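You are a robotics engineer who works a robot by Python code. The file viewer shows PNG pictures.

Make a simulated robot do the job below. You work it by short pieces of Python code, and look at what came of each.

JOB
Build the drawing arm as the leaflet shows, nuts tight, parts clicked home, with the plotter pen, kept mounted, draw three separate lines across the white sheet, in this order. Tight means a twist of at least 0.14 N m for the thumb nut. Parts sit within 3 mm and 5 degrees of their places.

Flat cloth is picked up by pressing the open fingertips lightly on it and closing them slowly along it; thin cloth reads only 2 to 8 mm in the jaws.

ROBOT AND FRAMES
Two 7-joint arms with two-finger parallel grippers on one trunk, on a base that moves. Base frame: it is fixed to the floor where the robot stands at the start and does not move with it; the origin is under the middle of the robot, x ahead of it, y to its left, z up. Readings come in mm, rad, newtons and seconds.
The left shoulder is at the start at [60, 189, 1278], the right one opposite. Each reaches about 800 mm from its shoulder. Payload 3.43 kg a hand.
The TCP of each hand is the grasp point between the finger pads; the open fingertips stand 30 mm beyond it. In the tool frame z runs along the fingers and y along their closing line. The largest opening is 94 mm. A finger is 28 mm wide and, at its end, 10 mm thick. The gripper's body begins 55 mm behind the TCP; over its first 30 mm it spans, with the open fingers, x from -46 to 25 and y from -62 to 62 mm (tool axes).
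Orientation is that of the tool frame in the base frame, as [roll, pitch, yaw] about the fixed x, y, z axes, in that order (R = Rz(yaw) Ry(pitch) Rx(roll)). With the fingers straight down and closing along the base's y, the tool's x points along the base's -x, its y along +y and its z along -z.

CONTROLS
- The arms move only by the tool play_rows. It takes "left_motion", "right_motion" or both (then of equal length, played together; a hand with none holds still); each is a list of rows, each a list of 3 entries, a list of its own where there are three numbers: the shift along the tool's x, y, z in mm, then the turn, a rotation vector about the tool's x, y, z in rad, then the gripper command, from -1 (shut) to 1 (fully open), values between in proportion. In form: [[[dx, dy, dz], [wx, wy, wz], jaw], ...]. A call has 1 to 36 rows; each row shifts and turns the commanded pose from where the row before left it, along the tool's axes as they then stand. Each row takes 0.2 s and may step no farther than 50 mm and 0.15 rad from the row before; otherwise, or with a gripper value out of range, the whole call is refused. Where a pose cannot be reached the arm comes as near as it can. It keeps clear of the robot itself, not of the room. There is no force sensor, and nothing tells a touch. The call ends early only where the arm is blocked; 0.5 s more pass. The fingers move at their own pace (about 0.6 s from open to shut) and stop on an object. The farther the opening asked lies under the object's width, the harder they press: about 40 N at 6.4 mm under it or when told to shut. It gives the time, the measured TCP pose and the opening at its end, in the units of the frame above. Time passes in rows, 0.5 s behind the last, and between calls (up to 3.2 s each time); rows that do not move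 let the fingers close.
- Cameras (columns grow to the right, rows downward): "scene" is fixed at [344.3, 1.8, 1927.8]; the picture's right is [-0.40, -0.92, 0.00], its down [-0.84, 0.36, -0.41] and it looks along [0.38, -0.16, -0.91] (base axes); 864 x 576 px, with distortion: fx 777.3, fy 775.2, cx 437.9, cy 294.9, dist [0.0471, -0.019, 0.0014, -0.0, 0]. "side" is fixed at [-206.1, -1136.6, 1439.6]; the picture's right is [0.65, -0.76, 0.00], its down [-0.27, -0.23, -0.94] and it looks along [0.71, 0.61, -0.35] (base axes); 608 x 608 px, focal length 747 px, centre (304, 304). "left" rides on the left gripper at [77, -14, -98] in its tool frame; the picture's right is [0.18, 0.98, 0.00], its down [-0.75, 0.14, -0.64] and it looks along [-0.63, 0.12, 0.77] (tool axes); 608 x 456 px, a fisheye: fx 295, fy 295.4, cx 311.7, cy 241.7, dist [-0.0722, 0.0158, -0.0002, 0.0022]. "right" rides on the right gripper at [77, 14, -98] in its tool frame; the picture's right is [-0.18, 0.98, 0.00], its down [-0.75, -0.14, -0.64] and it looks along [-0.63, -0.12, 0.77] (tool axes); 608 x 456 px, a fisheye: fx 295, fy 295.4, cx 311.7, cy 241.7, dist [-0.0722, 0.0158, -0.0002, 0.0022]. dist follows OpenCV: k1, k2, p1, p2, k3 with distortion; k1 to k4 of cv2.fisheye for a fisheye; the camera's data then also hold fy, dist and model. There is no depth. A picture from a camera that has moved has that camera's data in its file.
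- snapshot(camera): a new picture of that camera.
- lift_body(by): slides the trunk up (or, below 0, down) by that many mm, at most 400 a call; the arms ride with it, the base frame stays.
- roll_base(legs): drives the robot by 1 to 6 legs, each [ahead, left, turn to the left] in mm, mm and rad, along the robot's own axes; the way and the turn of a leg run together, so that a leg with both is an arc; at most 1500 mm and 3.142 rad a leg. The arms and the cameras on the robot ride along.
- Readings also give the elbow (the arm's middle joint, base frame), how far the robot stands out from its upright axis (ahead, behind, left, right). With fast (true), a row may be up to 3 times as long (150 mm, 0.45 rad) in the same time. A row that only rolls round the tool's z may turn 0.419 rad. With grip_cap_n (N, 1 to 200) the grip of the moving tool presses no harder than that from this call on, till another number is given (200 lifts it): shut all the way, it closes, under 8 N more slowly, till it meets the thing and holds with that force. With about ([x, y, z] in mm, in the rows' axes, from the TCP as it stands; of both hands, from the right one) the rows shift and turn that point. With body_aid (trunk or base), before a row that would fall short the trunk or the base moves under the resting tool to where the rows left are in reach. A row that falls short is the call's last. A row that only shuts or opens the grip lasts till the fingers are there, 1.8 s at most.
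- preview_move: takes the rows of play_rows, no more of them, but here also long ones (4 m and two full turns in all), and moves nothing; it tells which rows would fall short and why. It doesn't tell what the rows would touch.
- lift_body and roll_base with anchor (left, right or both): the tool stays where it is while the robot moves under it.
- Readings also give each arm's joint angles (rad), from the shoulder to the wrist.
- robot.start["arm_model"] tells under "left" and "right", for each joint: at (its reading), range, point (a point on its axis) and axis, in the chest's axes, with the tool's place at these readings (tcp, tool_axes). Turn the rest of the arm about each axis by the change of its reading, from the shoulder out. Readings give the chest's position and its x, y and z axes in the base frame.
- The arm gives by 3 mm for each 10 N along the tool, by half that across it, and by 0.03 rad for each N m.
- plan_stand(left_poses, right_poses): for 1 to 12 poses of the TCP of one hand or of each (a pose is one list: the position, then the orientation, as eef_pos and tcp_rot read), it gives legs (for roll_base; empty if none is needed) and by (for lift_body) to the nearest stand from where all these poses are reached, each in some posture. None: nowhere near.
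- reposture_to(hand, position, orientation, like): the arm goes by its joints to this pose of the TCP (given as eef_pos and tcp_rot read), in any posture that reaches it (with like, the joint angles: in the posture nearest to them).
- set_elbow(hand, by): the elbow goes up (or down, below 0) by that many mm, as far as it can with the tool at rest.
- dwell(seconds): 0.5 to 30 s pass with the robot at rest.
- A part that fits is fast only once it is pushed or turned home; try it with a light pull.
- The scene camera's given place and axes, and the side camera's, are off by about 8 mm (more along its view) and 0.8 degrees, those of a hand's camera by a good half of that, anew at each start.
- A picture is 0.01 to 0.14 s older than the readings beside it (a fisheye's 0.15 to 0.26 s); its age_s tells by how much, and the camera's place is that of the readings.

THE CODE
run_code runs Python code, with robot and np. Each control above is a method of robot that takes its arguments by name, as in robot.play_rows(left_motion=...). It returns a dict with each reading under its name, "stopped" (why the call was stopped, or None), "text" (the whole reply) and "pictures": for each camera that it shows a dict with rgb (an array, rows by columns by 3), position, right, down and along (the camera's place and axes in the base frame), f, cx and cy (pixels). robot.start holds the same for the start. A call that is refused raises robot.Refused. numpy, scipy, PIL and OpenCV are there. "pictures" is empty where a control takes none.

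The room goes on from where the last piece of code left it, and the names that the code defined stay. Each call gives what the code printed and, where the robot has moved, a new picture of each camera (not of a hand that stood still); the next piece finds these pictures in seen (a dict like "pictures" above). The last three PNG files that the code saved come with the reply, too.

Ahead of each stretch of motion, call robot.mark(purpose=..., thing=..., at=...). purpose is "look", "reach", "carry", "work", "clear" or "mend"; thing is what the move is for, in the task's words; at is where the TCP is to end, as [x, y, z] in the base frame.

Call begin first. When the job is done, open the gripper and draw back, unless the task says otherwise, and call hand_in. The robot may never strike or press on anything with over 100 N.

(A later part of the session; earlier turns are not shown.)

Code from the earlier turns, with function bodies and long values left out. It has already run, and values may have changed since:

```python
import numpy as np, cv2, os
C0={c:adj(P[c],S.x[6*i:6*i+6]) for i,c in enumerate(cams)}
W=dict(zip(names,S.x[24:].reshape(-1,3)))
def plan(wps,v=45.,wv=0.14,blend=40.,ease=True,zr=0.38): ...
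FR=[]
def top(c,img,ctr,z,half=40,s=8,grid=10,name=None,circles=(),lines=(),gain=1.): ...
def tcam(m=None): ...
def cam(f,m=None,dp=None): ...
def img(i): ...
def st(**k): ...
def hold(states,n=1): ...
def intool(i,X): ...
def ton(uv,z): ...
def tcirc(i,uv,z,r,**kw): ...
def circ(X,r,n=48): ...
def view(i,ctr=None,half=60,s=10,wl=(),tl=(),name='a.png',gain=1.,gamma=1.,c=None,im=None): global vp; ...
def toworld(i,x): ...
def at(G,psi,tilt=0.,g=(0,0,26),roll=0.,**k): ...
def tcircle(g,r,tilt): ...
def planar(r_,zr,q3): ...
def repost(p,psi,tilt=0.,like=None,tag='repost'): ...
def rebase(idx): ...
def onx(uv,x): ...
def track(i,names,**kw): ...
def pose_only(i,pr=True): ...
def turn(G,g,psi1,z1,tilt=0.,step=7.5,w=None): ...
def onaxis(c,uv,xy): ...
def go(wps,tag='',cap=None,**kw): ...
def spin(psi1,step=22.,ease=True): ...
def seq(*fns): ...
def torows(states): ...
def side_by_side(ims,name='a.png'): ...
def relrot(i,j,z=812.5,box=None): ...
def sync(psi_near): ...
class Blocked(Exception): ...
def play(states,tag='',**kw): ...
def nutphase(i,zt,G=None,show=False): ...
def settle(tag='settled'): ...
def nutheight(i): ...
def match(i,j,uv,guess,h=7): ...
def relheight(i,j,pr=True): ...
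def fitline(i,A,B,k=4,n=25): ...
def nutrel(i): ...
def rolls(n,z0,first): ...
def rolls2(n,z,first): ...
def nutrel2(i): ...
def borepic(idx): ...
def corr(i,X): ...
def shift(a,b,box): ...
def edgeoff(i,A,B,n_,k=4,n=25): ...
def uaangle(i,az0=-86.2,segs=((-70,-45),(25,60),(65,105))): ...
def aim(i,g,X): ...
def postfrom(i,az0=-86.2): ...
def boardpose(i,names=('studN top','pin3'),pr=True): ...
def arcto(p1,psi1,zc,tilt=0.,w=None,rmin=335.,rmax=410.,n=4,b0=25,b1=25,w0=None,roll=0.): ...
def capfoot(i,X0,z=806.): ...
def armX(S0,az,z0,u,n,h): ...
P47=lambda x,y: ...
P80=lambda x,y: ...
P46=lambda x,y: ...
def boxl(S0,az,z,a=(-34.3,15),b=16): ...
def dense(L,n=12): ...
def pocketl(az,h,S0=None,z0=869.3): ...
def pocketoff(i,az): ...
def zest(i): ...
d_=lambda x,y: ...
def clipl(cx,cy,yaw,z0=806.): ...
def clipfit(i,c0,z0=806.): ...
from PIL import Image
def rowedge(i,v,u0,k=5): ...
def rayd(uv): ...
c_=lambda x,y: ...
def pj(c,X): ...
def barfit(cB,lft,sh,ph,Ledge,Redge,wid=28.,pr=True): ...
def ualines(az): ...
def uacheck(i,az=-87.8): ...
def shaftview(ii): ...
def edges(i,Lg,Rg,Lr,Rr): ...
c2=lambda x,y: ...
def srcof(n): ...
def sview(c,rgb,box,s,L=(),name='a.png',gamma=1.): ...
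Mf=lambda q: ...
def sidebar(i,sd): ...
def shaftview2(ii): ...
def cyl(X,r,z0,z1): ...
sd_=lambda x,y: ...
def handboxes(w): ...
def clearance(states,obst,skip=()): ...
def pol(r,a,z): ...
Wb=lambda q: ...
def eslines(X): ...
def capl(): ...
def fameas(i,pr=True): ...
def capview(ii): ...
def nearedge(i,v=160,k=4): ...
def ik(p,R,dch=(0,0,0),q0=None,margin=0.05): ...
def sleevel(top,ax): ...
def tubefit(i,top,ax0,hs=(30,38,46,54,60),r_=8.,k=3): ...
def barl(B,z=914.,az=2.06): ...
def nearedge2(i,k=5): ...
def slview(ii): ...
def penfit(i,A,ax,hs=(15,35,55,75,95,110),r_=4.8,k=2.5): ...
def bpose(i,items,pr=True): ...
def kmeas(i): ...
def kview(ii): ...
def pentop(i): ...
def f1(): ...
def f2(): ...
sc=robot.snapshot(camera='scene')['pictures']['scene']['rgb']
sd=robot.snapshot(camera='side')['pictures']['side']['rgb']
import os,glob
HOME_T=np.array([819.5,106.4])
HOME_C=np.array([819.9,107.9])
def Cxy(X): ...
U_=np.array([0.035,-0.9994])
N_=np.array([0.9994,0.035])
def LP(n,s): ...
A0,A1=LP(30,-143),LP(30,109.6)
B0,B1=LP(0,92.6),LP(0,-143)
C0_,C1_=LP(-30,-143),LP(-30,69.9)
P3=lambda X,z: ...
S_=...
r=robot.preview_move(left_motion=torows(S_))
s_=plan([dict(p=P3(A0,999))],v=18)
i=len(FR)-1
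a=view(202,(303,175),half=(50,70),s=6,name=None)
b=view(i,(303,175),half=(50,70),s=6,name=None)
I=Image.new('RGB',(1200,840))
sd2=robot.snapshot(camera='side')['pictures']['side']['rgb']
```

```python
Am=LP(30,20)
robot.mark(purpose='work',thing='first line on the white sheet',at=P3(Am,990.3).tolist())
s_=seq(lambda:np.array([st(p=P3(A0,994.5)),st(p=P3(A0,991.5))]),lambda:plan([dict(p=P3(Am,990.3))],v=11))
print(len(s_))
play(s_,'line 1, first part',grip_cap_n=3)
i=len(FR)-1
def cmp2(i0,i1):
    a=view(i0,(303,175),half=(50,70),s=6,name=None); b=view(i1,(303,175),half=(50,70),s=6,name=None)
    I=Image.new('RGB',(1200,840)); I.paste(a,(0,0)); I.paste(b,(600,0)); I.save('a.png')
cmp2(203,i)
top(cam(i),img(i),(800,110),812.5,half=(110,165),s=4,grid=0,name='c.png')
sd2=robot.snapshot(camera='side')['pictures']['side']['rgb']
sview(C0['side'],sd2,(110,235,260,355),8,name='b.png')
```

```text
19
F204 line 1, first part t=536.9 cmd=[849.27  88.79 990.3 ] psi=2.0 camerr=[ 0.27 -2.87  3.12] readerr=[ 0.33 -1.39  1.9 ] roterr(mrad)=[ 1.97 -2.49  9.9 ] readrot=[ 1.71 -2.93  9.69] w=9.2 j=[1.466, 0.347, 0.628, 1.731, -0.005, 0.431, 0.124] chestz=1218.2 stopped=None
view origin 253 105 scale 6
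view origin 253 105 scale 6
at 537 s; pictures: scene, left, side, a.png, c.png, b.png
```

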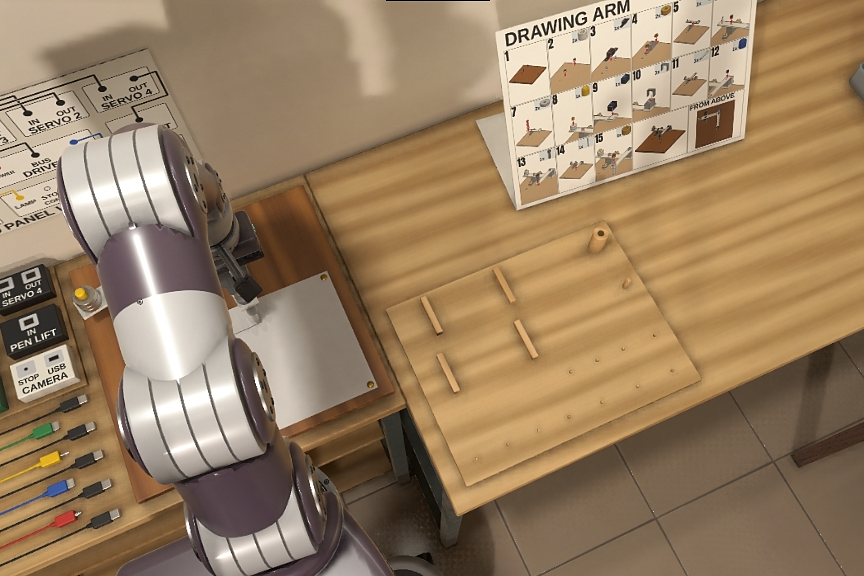

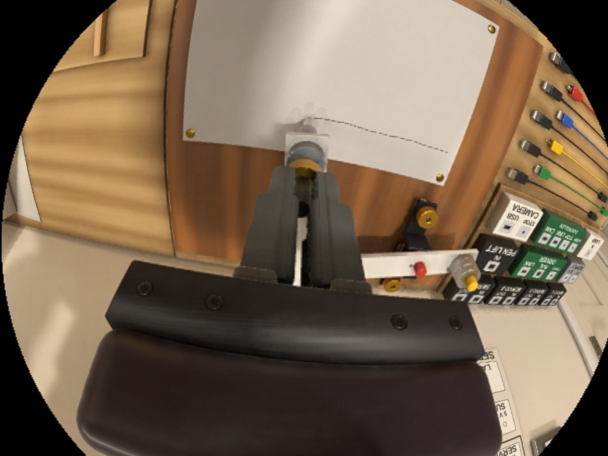

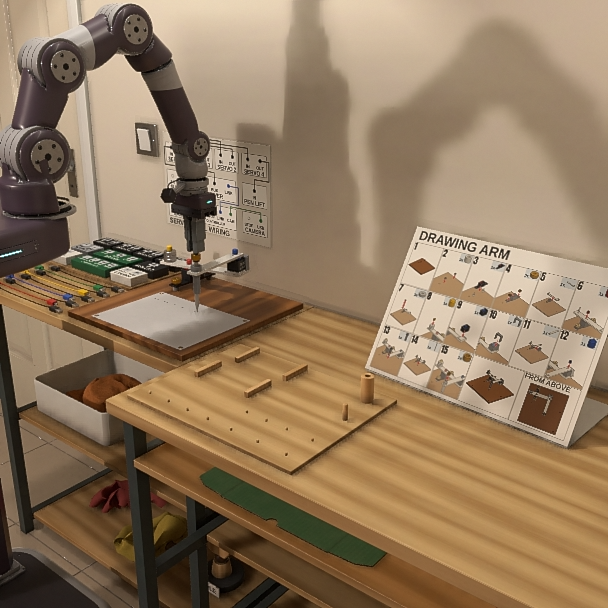

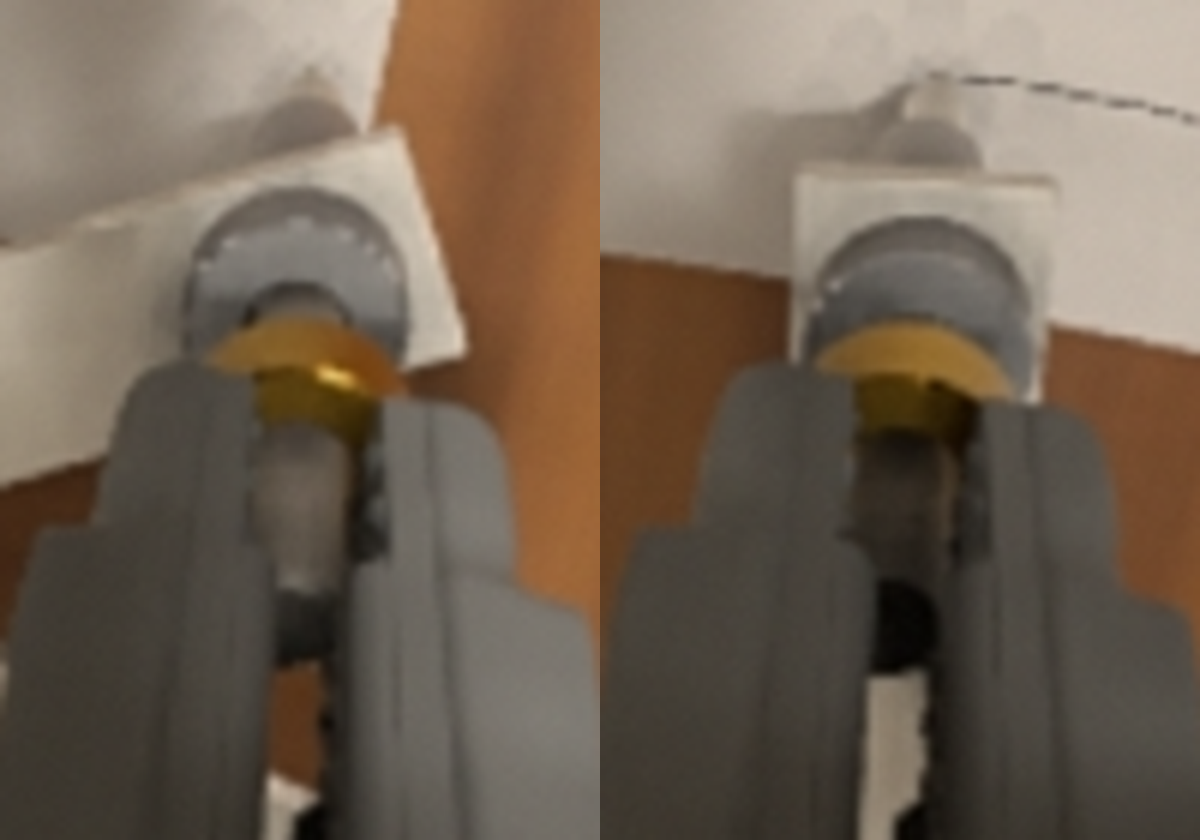

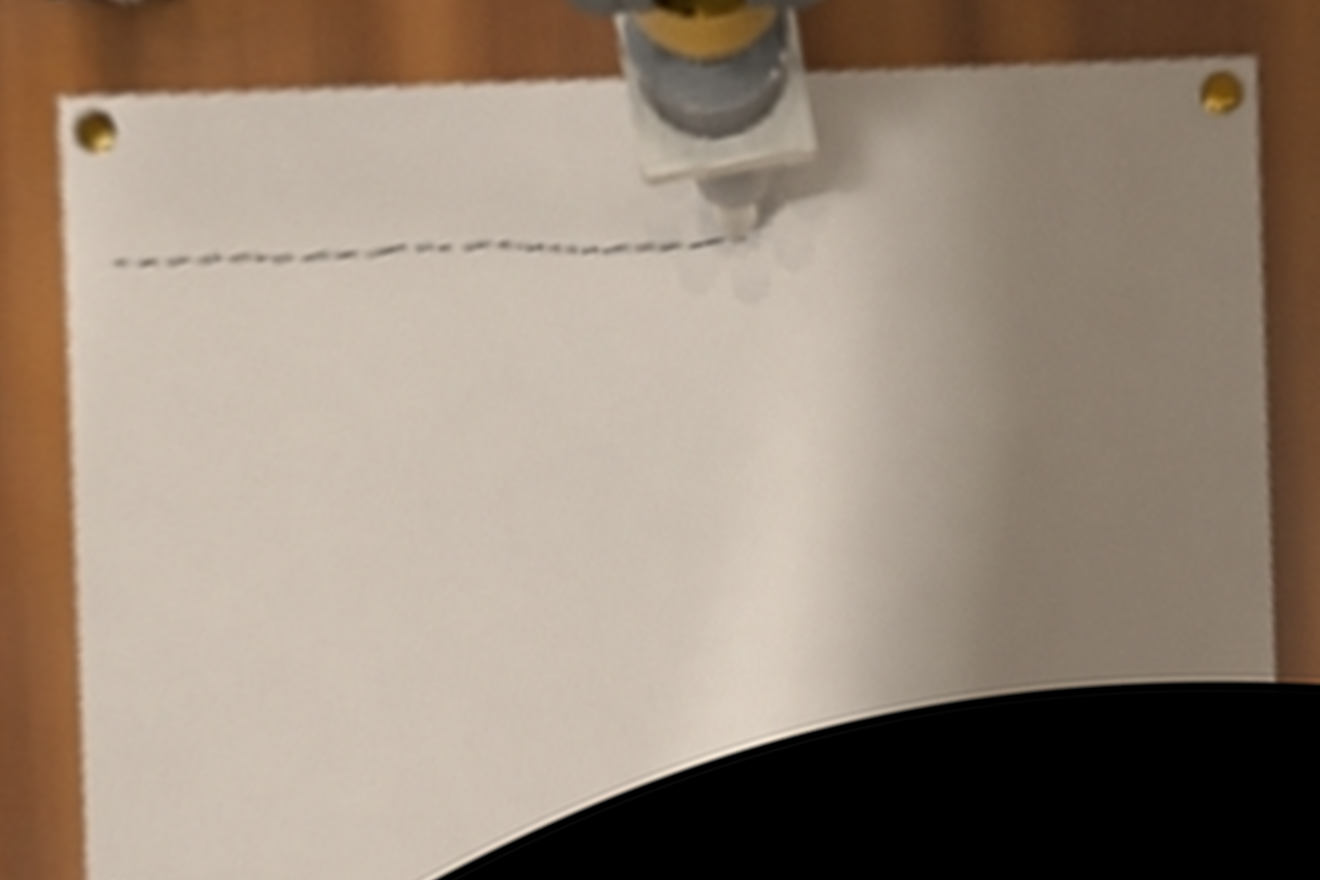

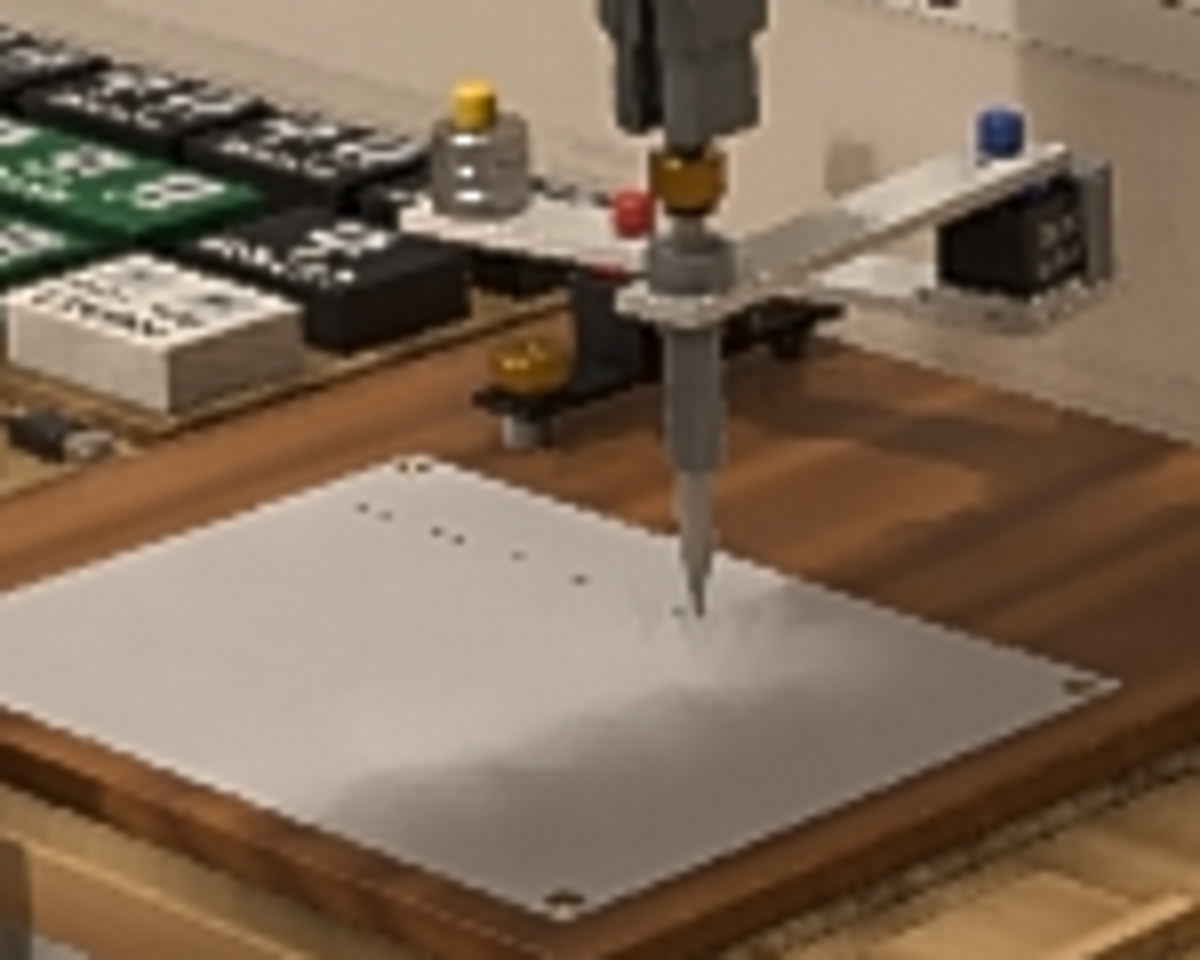

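```python
i=204
im=img(i).astype(np.uint8)
I=Image.new('RGB',(1500,1000))
I.paste(Image.fromarray(im).crop((305,108,455,158)).resize((1500,500),Image.NEAREST),(0,0))
im2=robot.snapshot(camera='left')['pictures']['left']['rgb']
I.paste(Image.fromarray(im2).crop((305,108,455,158)).resize((1500,500),Image.NEAREST),(0,500))
I.save('a.png')
sc=robot.snapshot(camera='scene')['pictures']['scene']['rgb']
Image.fromarray(sc).crop((215,290,295,350)).resize((1200,900),Image.NEAREST).save('b.png')
for k in (200,202,203,204):
    # collar front edge, pen top back edge in the picture
    g=img(k).mean(2); col=img(k)[150:175,304:307].mean(1); yel=col[:,0]-col[:,2]
    e=np.interp(0.5*(yel[:5].mean()+yel[9:13].mean()),np.maximum.accumulate(yel[3:12]),np.arange(3,12))+150
    p=g[208:224,302:304].mean(1)
    print(k,'collar front edge row',round(e,2),'pen top profile',np.round(p).astype(int))
for z in (39,37,35,33): print(z,pj(tcam(),[10,0,z+12]),pj(tcam(),[-4.7,0,z-22]))
```

```text
200 collar front edge row 156.78 pen top profile [ 66  67  68  69  70  74  92 123 139 140 141 142 142 144 145 146]
202 collar front edge row 157.47 pen top profile [  8   7   7   7   5   4  16  55  97 128 127 127 126 126 128 128]
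203 collar front edge row 157.59 pen top profile [34 31 29 26 23 20 22 41 52 58 57 56 54 54 54 56]
204 collar front edge row 158.21 pen top profile [  7   7   6   8   9   7   6   5  18  56 104 115 116 117 116 118]
39 [305.07 159.17] [299.03 214.48]
37 [305.02 160.6 ] [298.91 216.84]
35 [304.97 162.07] [298.79 219.26]
33 [304.92 163.57] [298.67 221.73]
at 537 s; pictures: a.png, b.png
```

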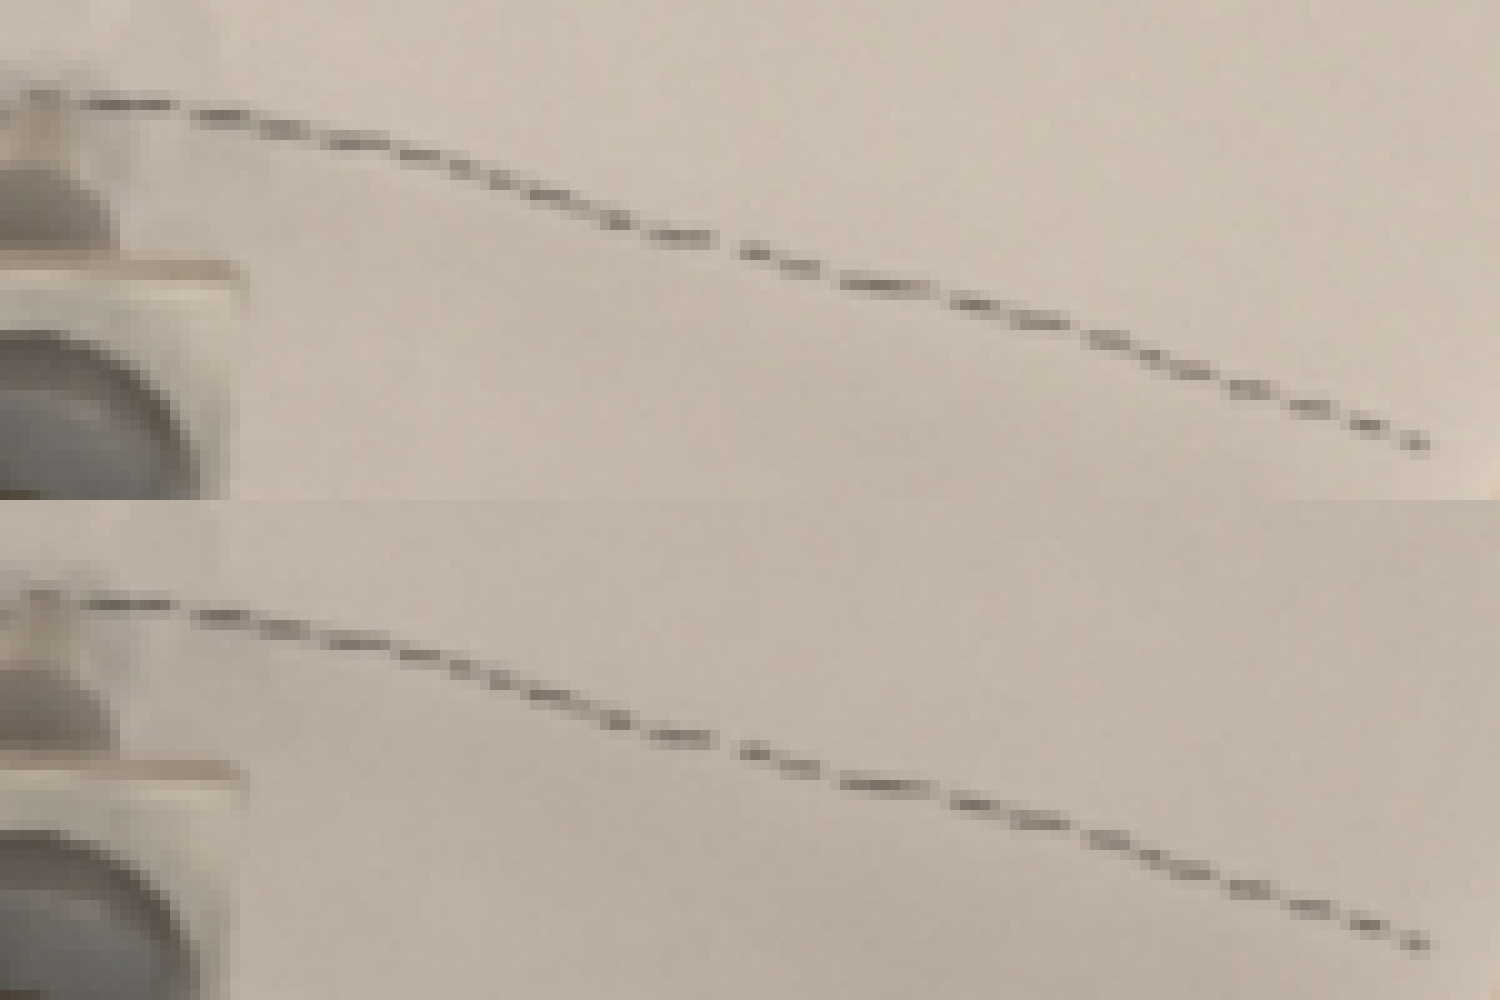

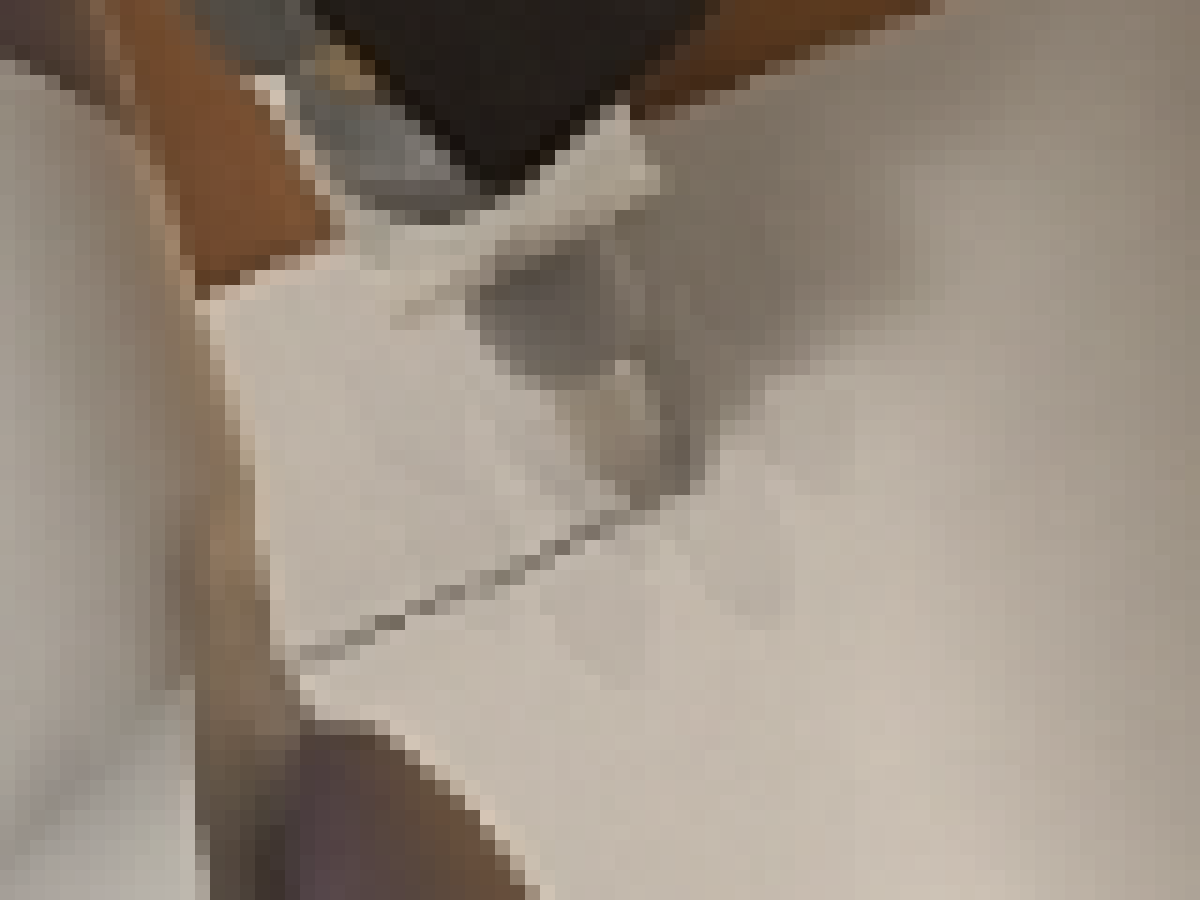

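```python
robot.mark(purpose='work',thing='first line on the white sheet',at=P3(A1,989.8).tolist())
s_=plan([dict(p=P3(A1,989.8))],v=11); print(len(s_))
play(s_,'line 1, rest',grip_cap_n=2)
def slip(k):
    g=img(k).mean(2); col=img(k)[150:175,304:307].mean(1); yel=col[:,0]-col[:,2]
    e=np.interp(0.5*(yel[:5].mean()+yel[11:15].mean()),np.maximum.accumulate(yel[3:14]),np.arange(3,14))+150
    print(k,'collar front edge row',round(e,2),'pen top profile from row 208',np.round(g[208:228,302:304].mean(1)).astype(int))
def report(i0,box=(110,235,260,355)):
    i=len(FR)-1; cmp2(i0,i); slip(i0); slip(i)
    top(cam(i),img(i),(800,110),812.5,half=(110,165),s=4,grid=0,name='c.png')
    sd2=robot.snapshot(camera='side')['pictures']['side']['rgb']; FR[i]['side']=sd2
    sview(C0['side'],sd2,box,8,name='b.png')
report(204)
```

```text
10
F205 line 1, rest t=539.3 cmd=[851.87  -0.78 989.8 ] psi=2.0 camerr=[ 0.14 -0.87  1.15] readerr=[ 0.93 -2.22  2.  ] roterr(mrad)=[-1.85  1.6  11.38] readrot=[-0.67  1.97 10.69] w=9.1 j=[1.225, 0.407, 0.597, 1.658, 0.005, 0.48, 0.356] chestz=1219.6 stopped=None
view origin 253 105 scale 6
view origin 253 105 scale 6
204 collar front edge row 158.43 pen top profile from row 208 [  7   7   6   8   9   7   6   5  18  56 104 115 116 117 116 118 119 121 121 122]
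205 collar front edge row 160.73 pen top profile from row 208 [  9  10   9   8   9   9  10   9   8  10  36  77 100  99  98  98  99 100 100 100]
at 539 s; pictures: scene, left, side, a.png, c.png, b.png
```

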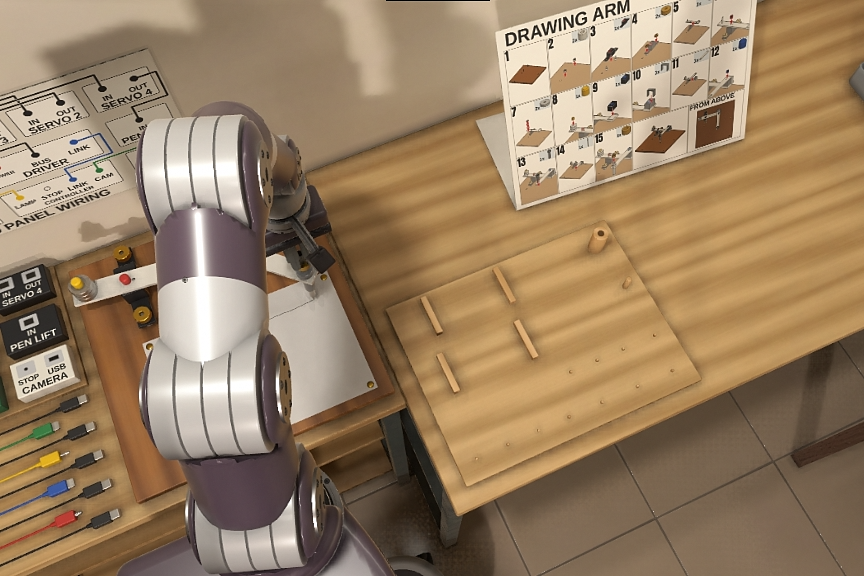

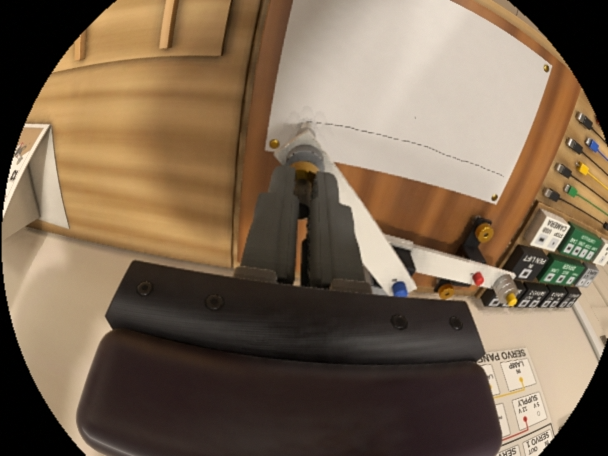

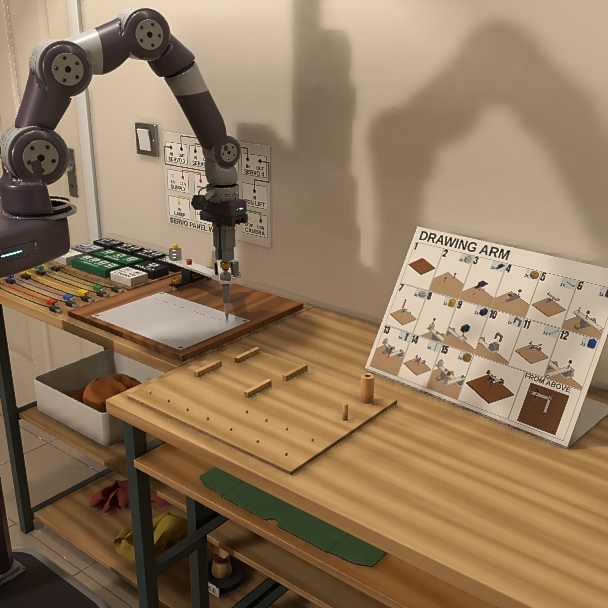

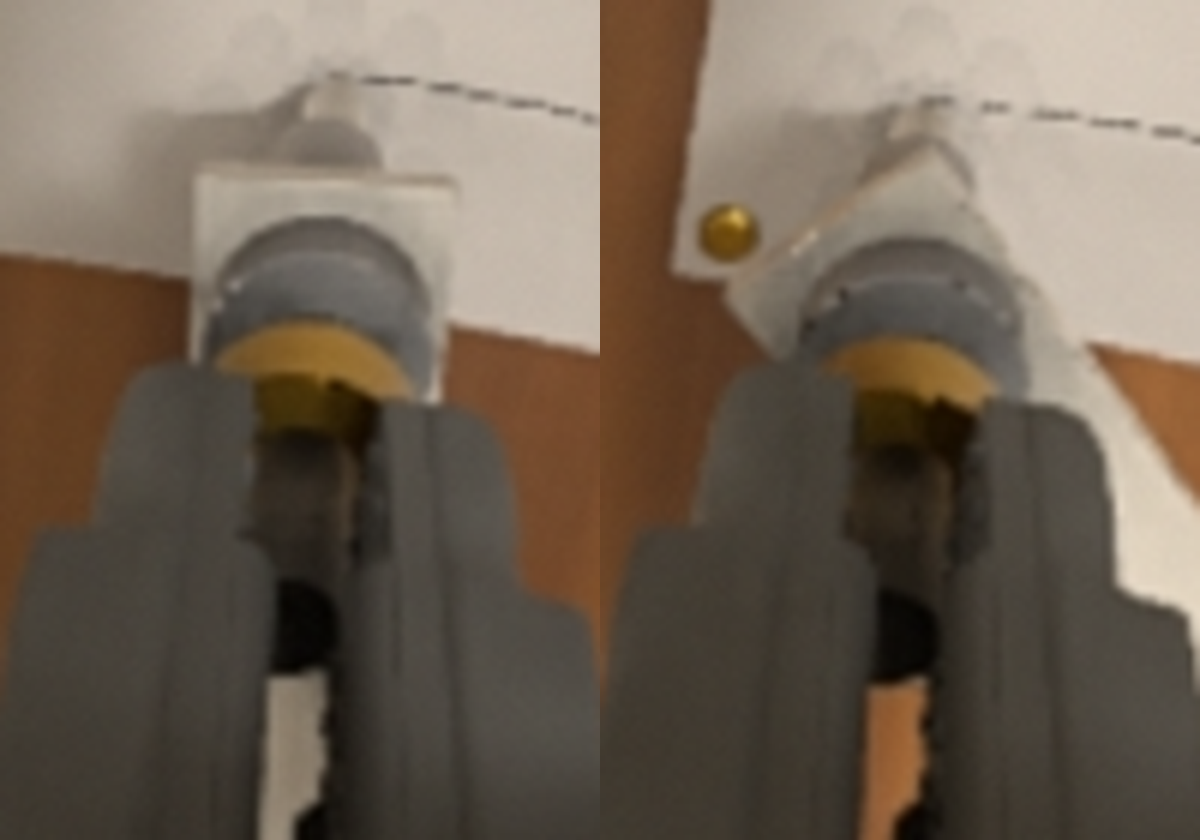

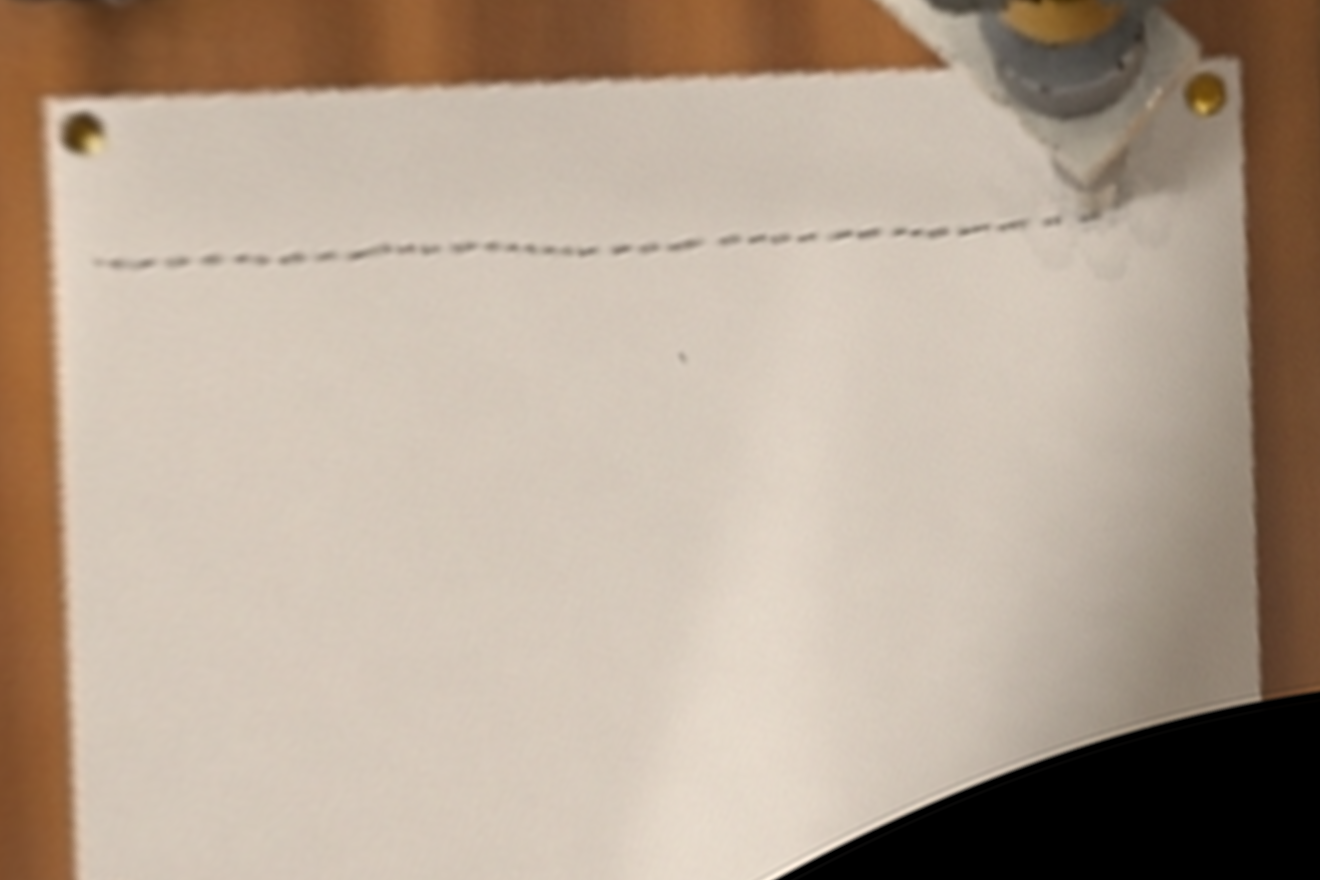

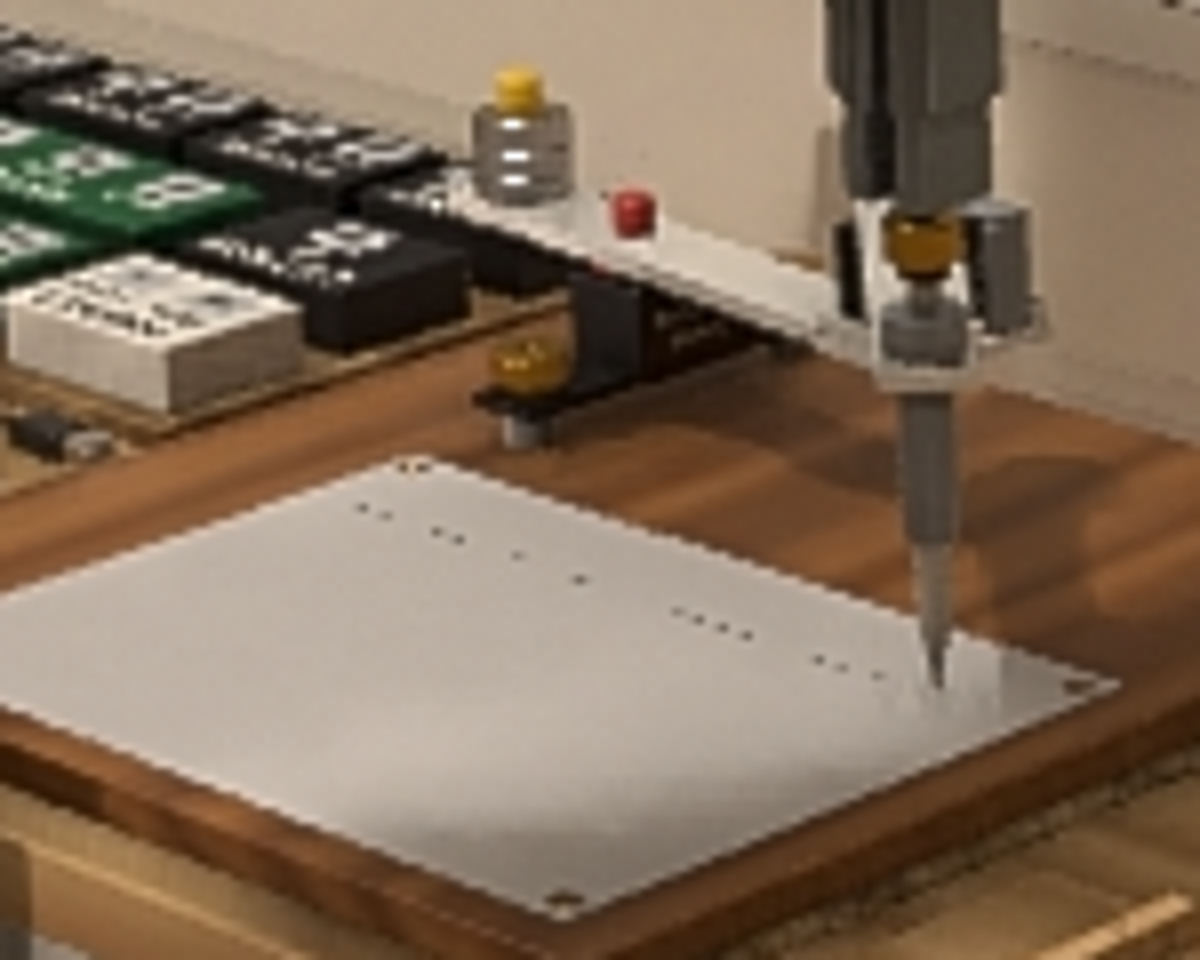

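```python
robot.mark(purpose='carry',thing='plotter pen',at=P3(B0,997.5).tolist())
s_=seq(lambda:np.array([st(p=P3(A1,993.5)),st(p=P3(A1,997.5))]),lambda:plan([dict(p=P3(B0,997.5))],v=14)); print(len(s_))
play(s_,'to start of line 2',grip_cap_n=6)
report(205)
Image.fromarray(robot.snapshot(camera='scene')['pictures']['scene']['rgb']).crop((235,255,335,330)).resize((1200,900),Image.BICUBIC).save('b.png')
```

```text
6
F206 to start of line 2 t=540.8 cmd=[821.39  15.34 997.5 ] psi=2.0 camerr=[-1.08 -2.42  1.21] readerr=[ 0.21 -2.74  2.1 ] roterr(mrad)=[-4.25 -1.13 10.1 ] readrot=[-2.59 -0.1  10.69] w=9.1 j=[1.241, 0.293, 0.641, 1.789, 0.009, 0.415, 0.337] chestz=1219.6 stopped=None
view origin 253 105 scale 6
view origin 253 105 scale 6
205 collar front edge row 160.73 pen top profile from row 208 [  9  10   9   8   9   9  10   9   8  10  36  77 100  99  98  98  99 100 100 100]
206 collar front edge row 160.23 pen top profile from row 208 [ 8  9  9  9  9  9 10 10  7  8 26 63 89 93 90 88 87 87 88 88]
at 541 s; pictures: scene, left, side, a.png, c.png, b.png
```

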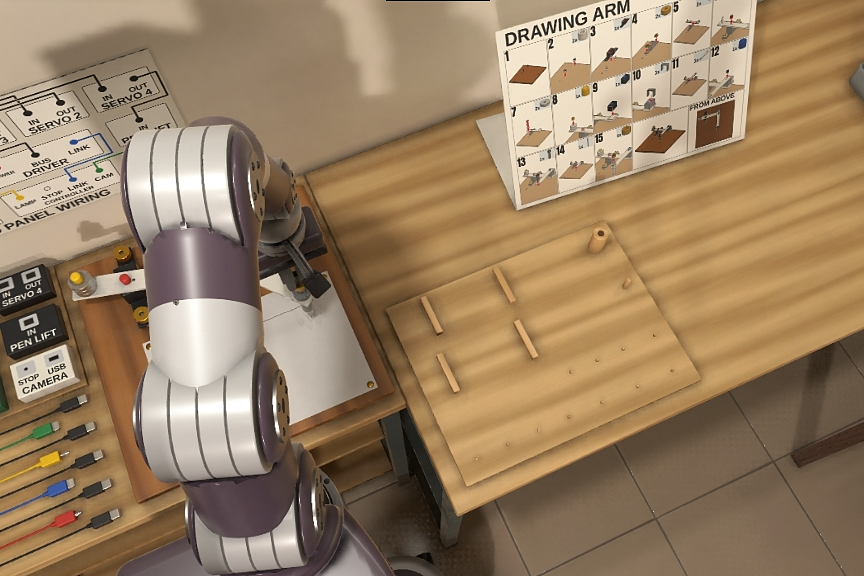

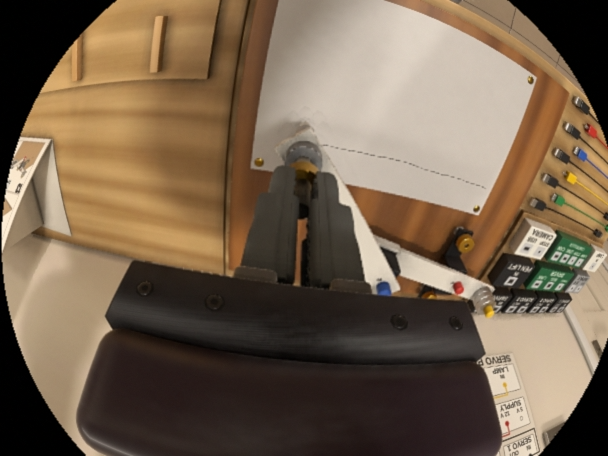

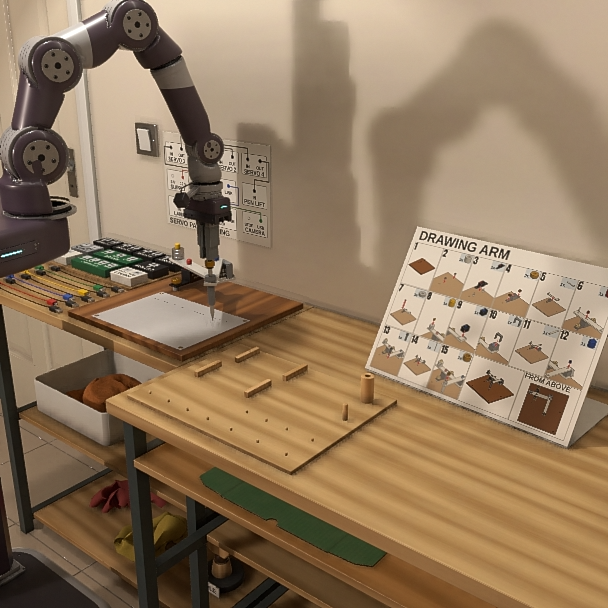

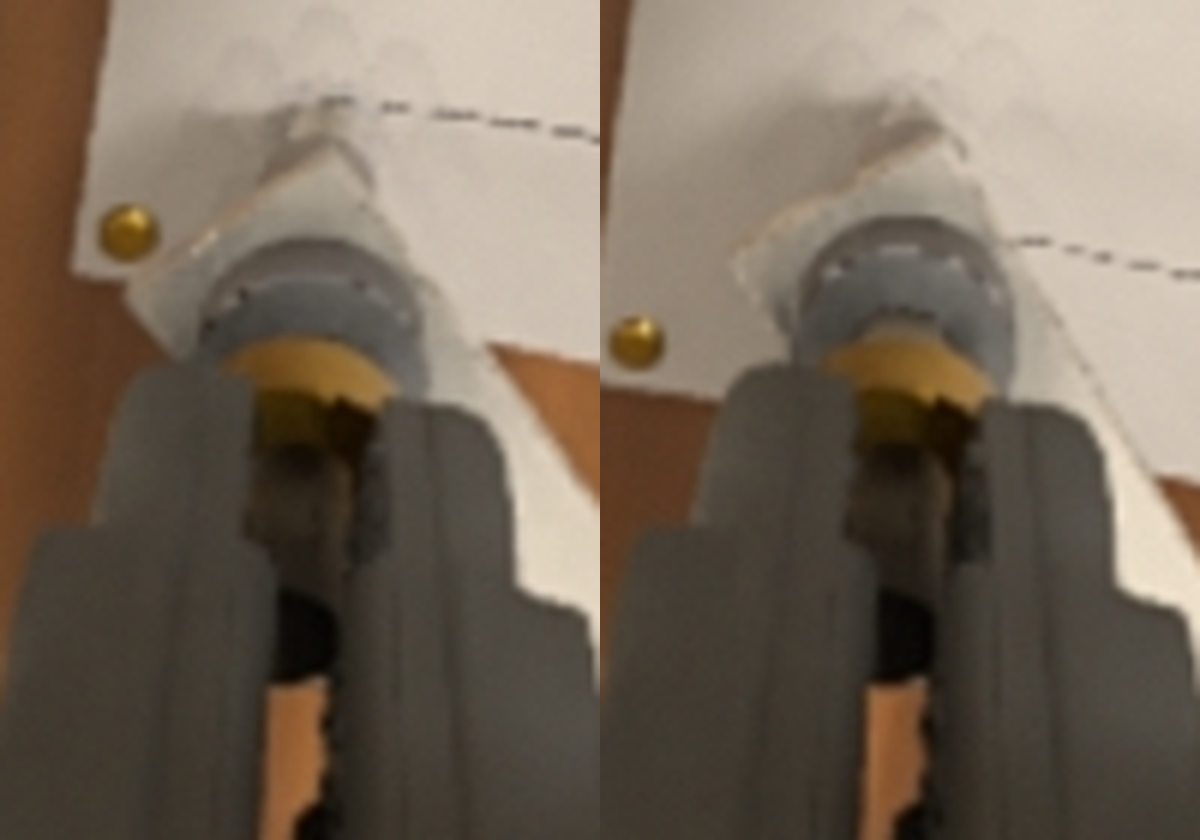

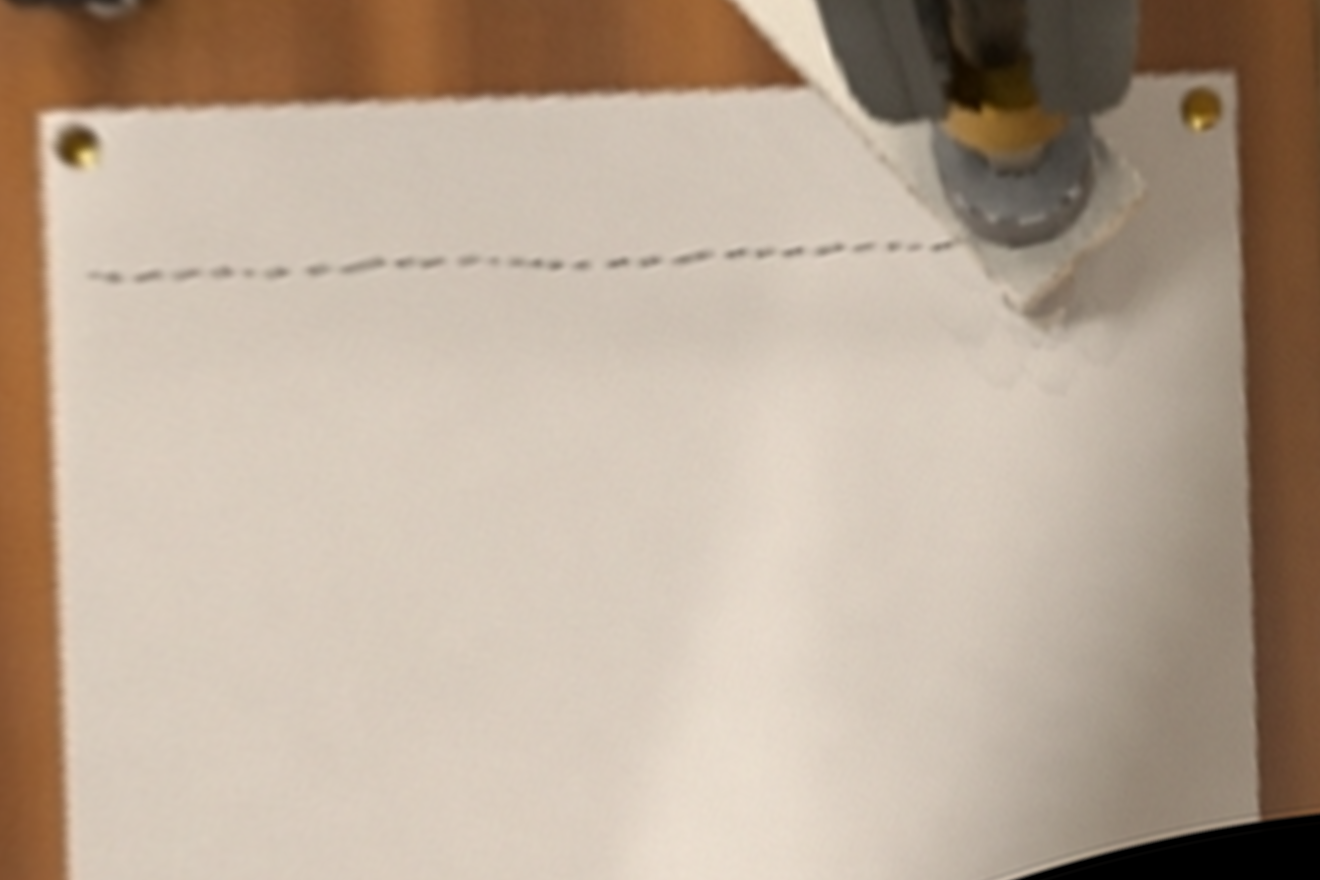

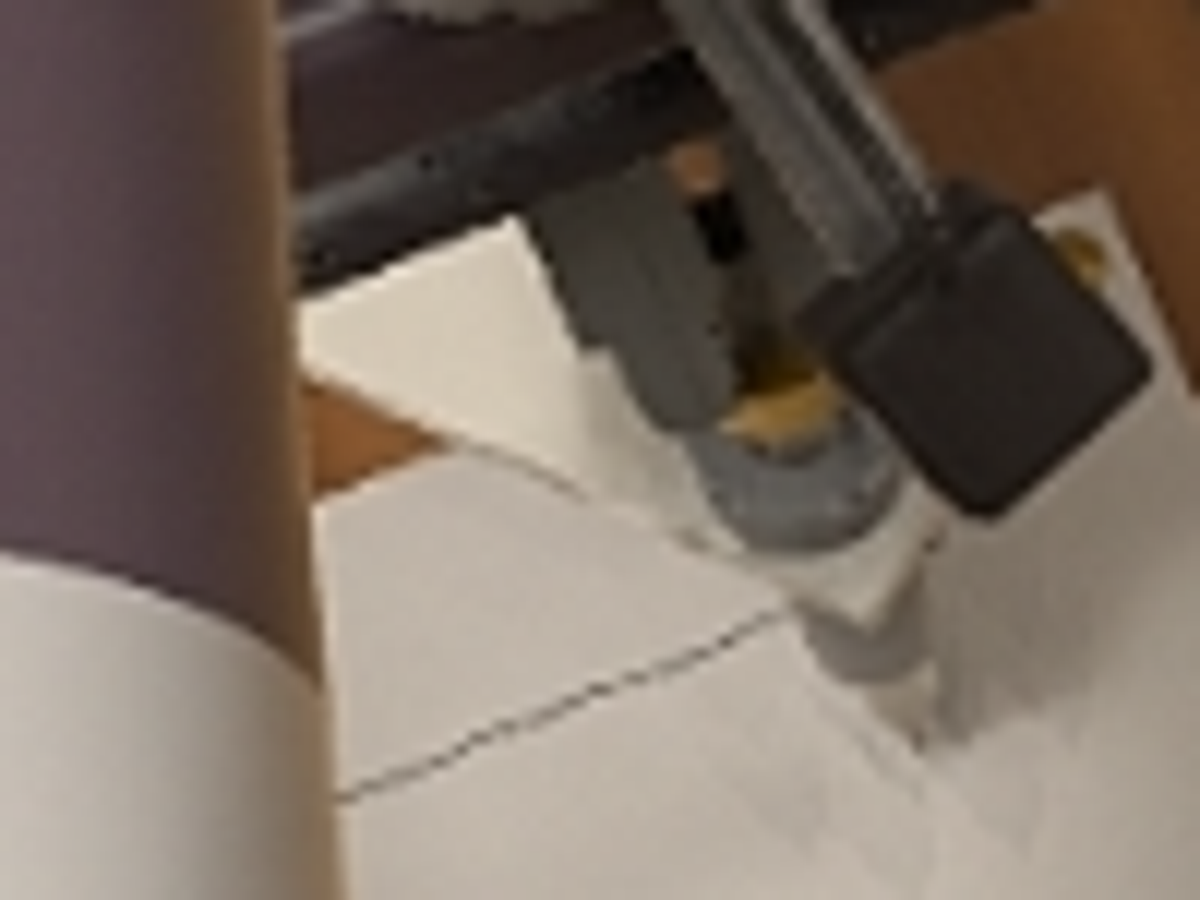

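```python
robot.mark(purpose='work',thing='second line on the white sheet',at=P3(B1,988.5).tolist())
s_=seq(lambda:np.array([st(p=P3(B0,992.5)),st(p=P3(B0,989.4))]),lambda:plan([dict(p=P3(B1,988.5))],v=11)); print(len(s_))
play(s_,'line 2',grip_cap_n=2.2)
report(206,box=(110,225,260,345))
```

```text
25
F207 line 2 t=546.3 cmd=[814.55 250.85 988.5 ] psi=2.0 camerr=[-0.9  -0.86  2.24] readerr=[-0.85 -1.15  2.2 ] roterr(mrad)=[-3.21 -2.6   9.6 ] readrot=[-0.47 -3.02  9.69] w=9.1 j=[1.953, 0.33, 0.642, 1.758, 0.007, 0.408, -0.375] chestz=1219.4 stopped=None
view origin 253 105 scale 6
view origin 253 105 scale 6
206 collar front edge row 160.23 pen top profile from row 208 [ 8  9  9  9  9  9 10 10  7  8 26 63 89 93 90 88 87 87 88 88]
207 collar front edge row 160.89 pen top profile from row 208 [10 11 16 16 16 15 16 15 16 17 16 13 18 33 59 72 72 70 70 71]
at 546 s; pictures: scene, left, side, a.png, c.png, b.png
```

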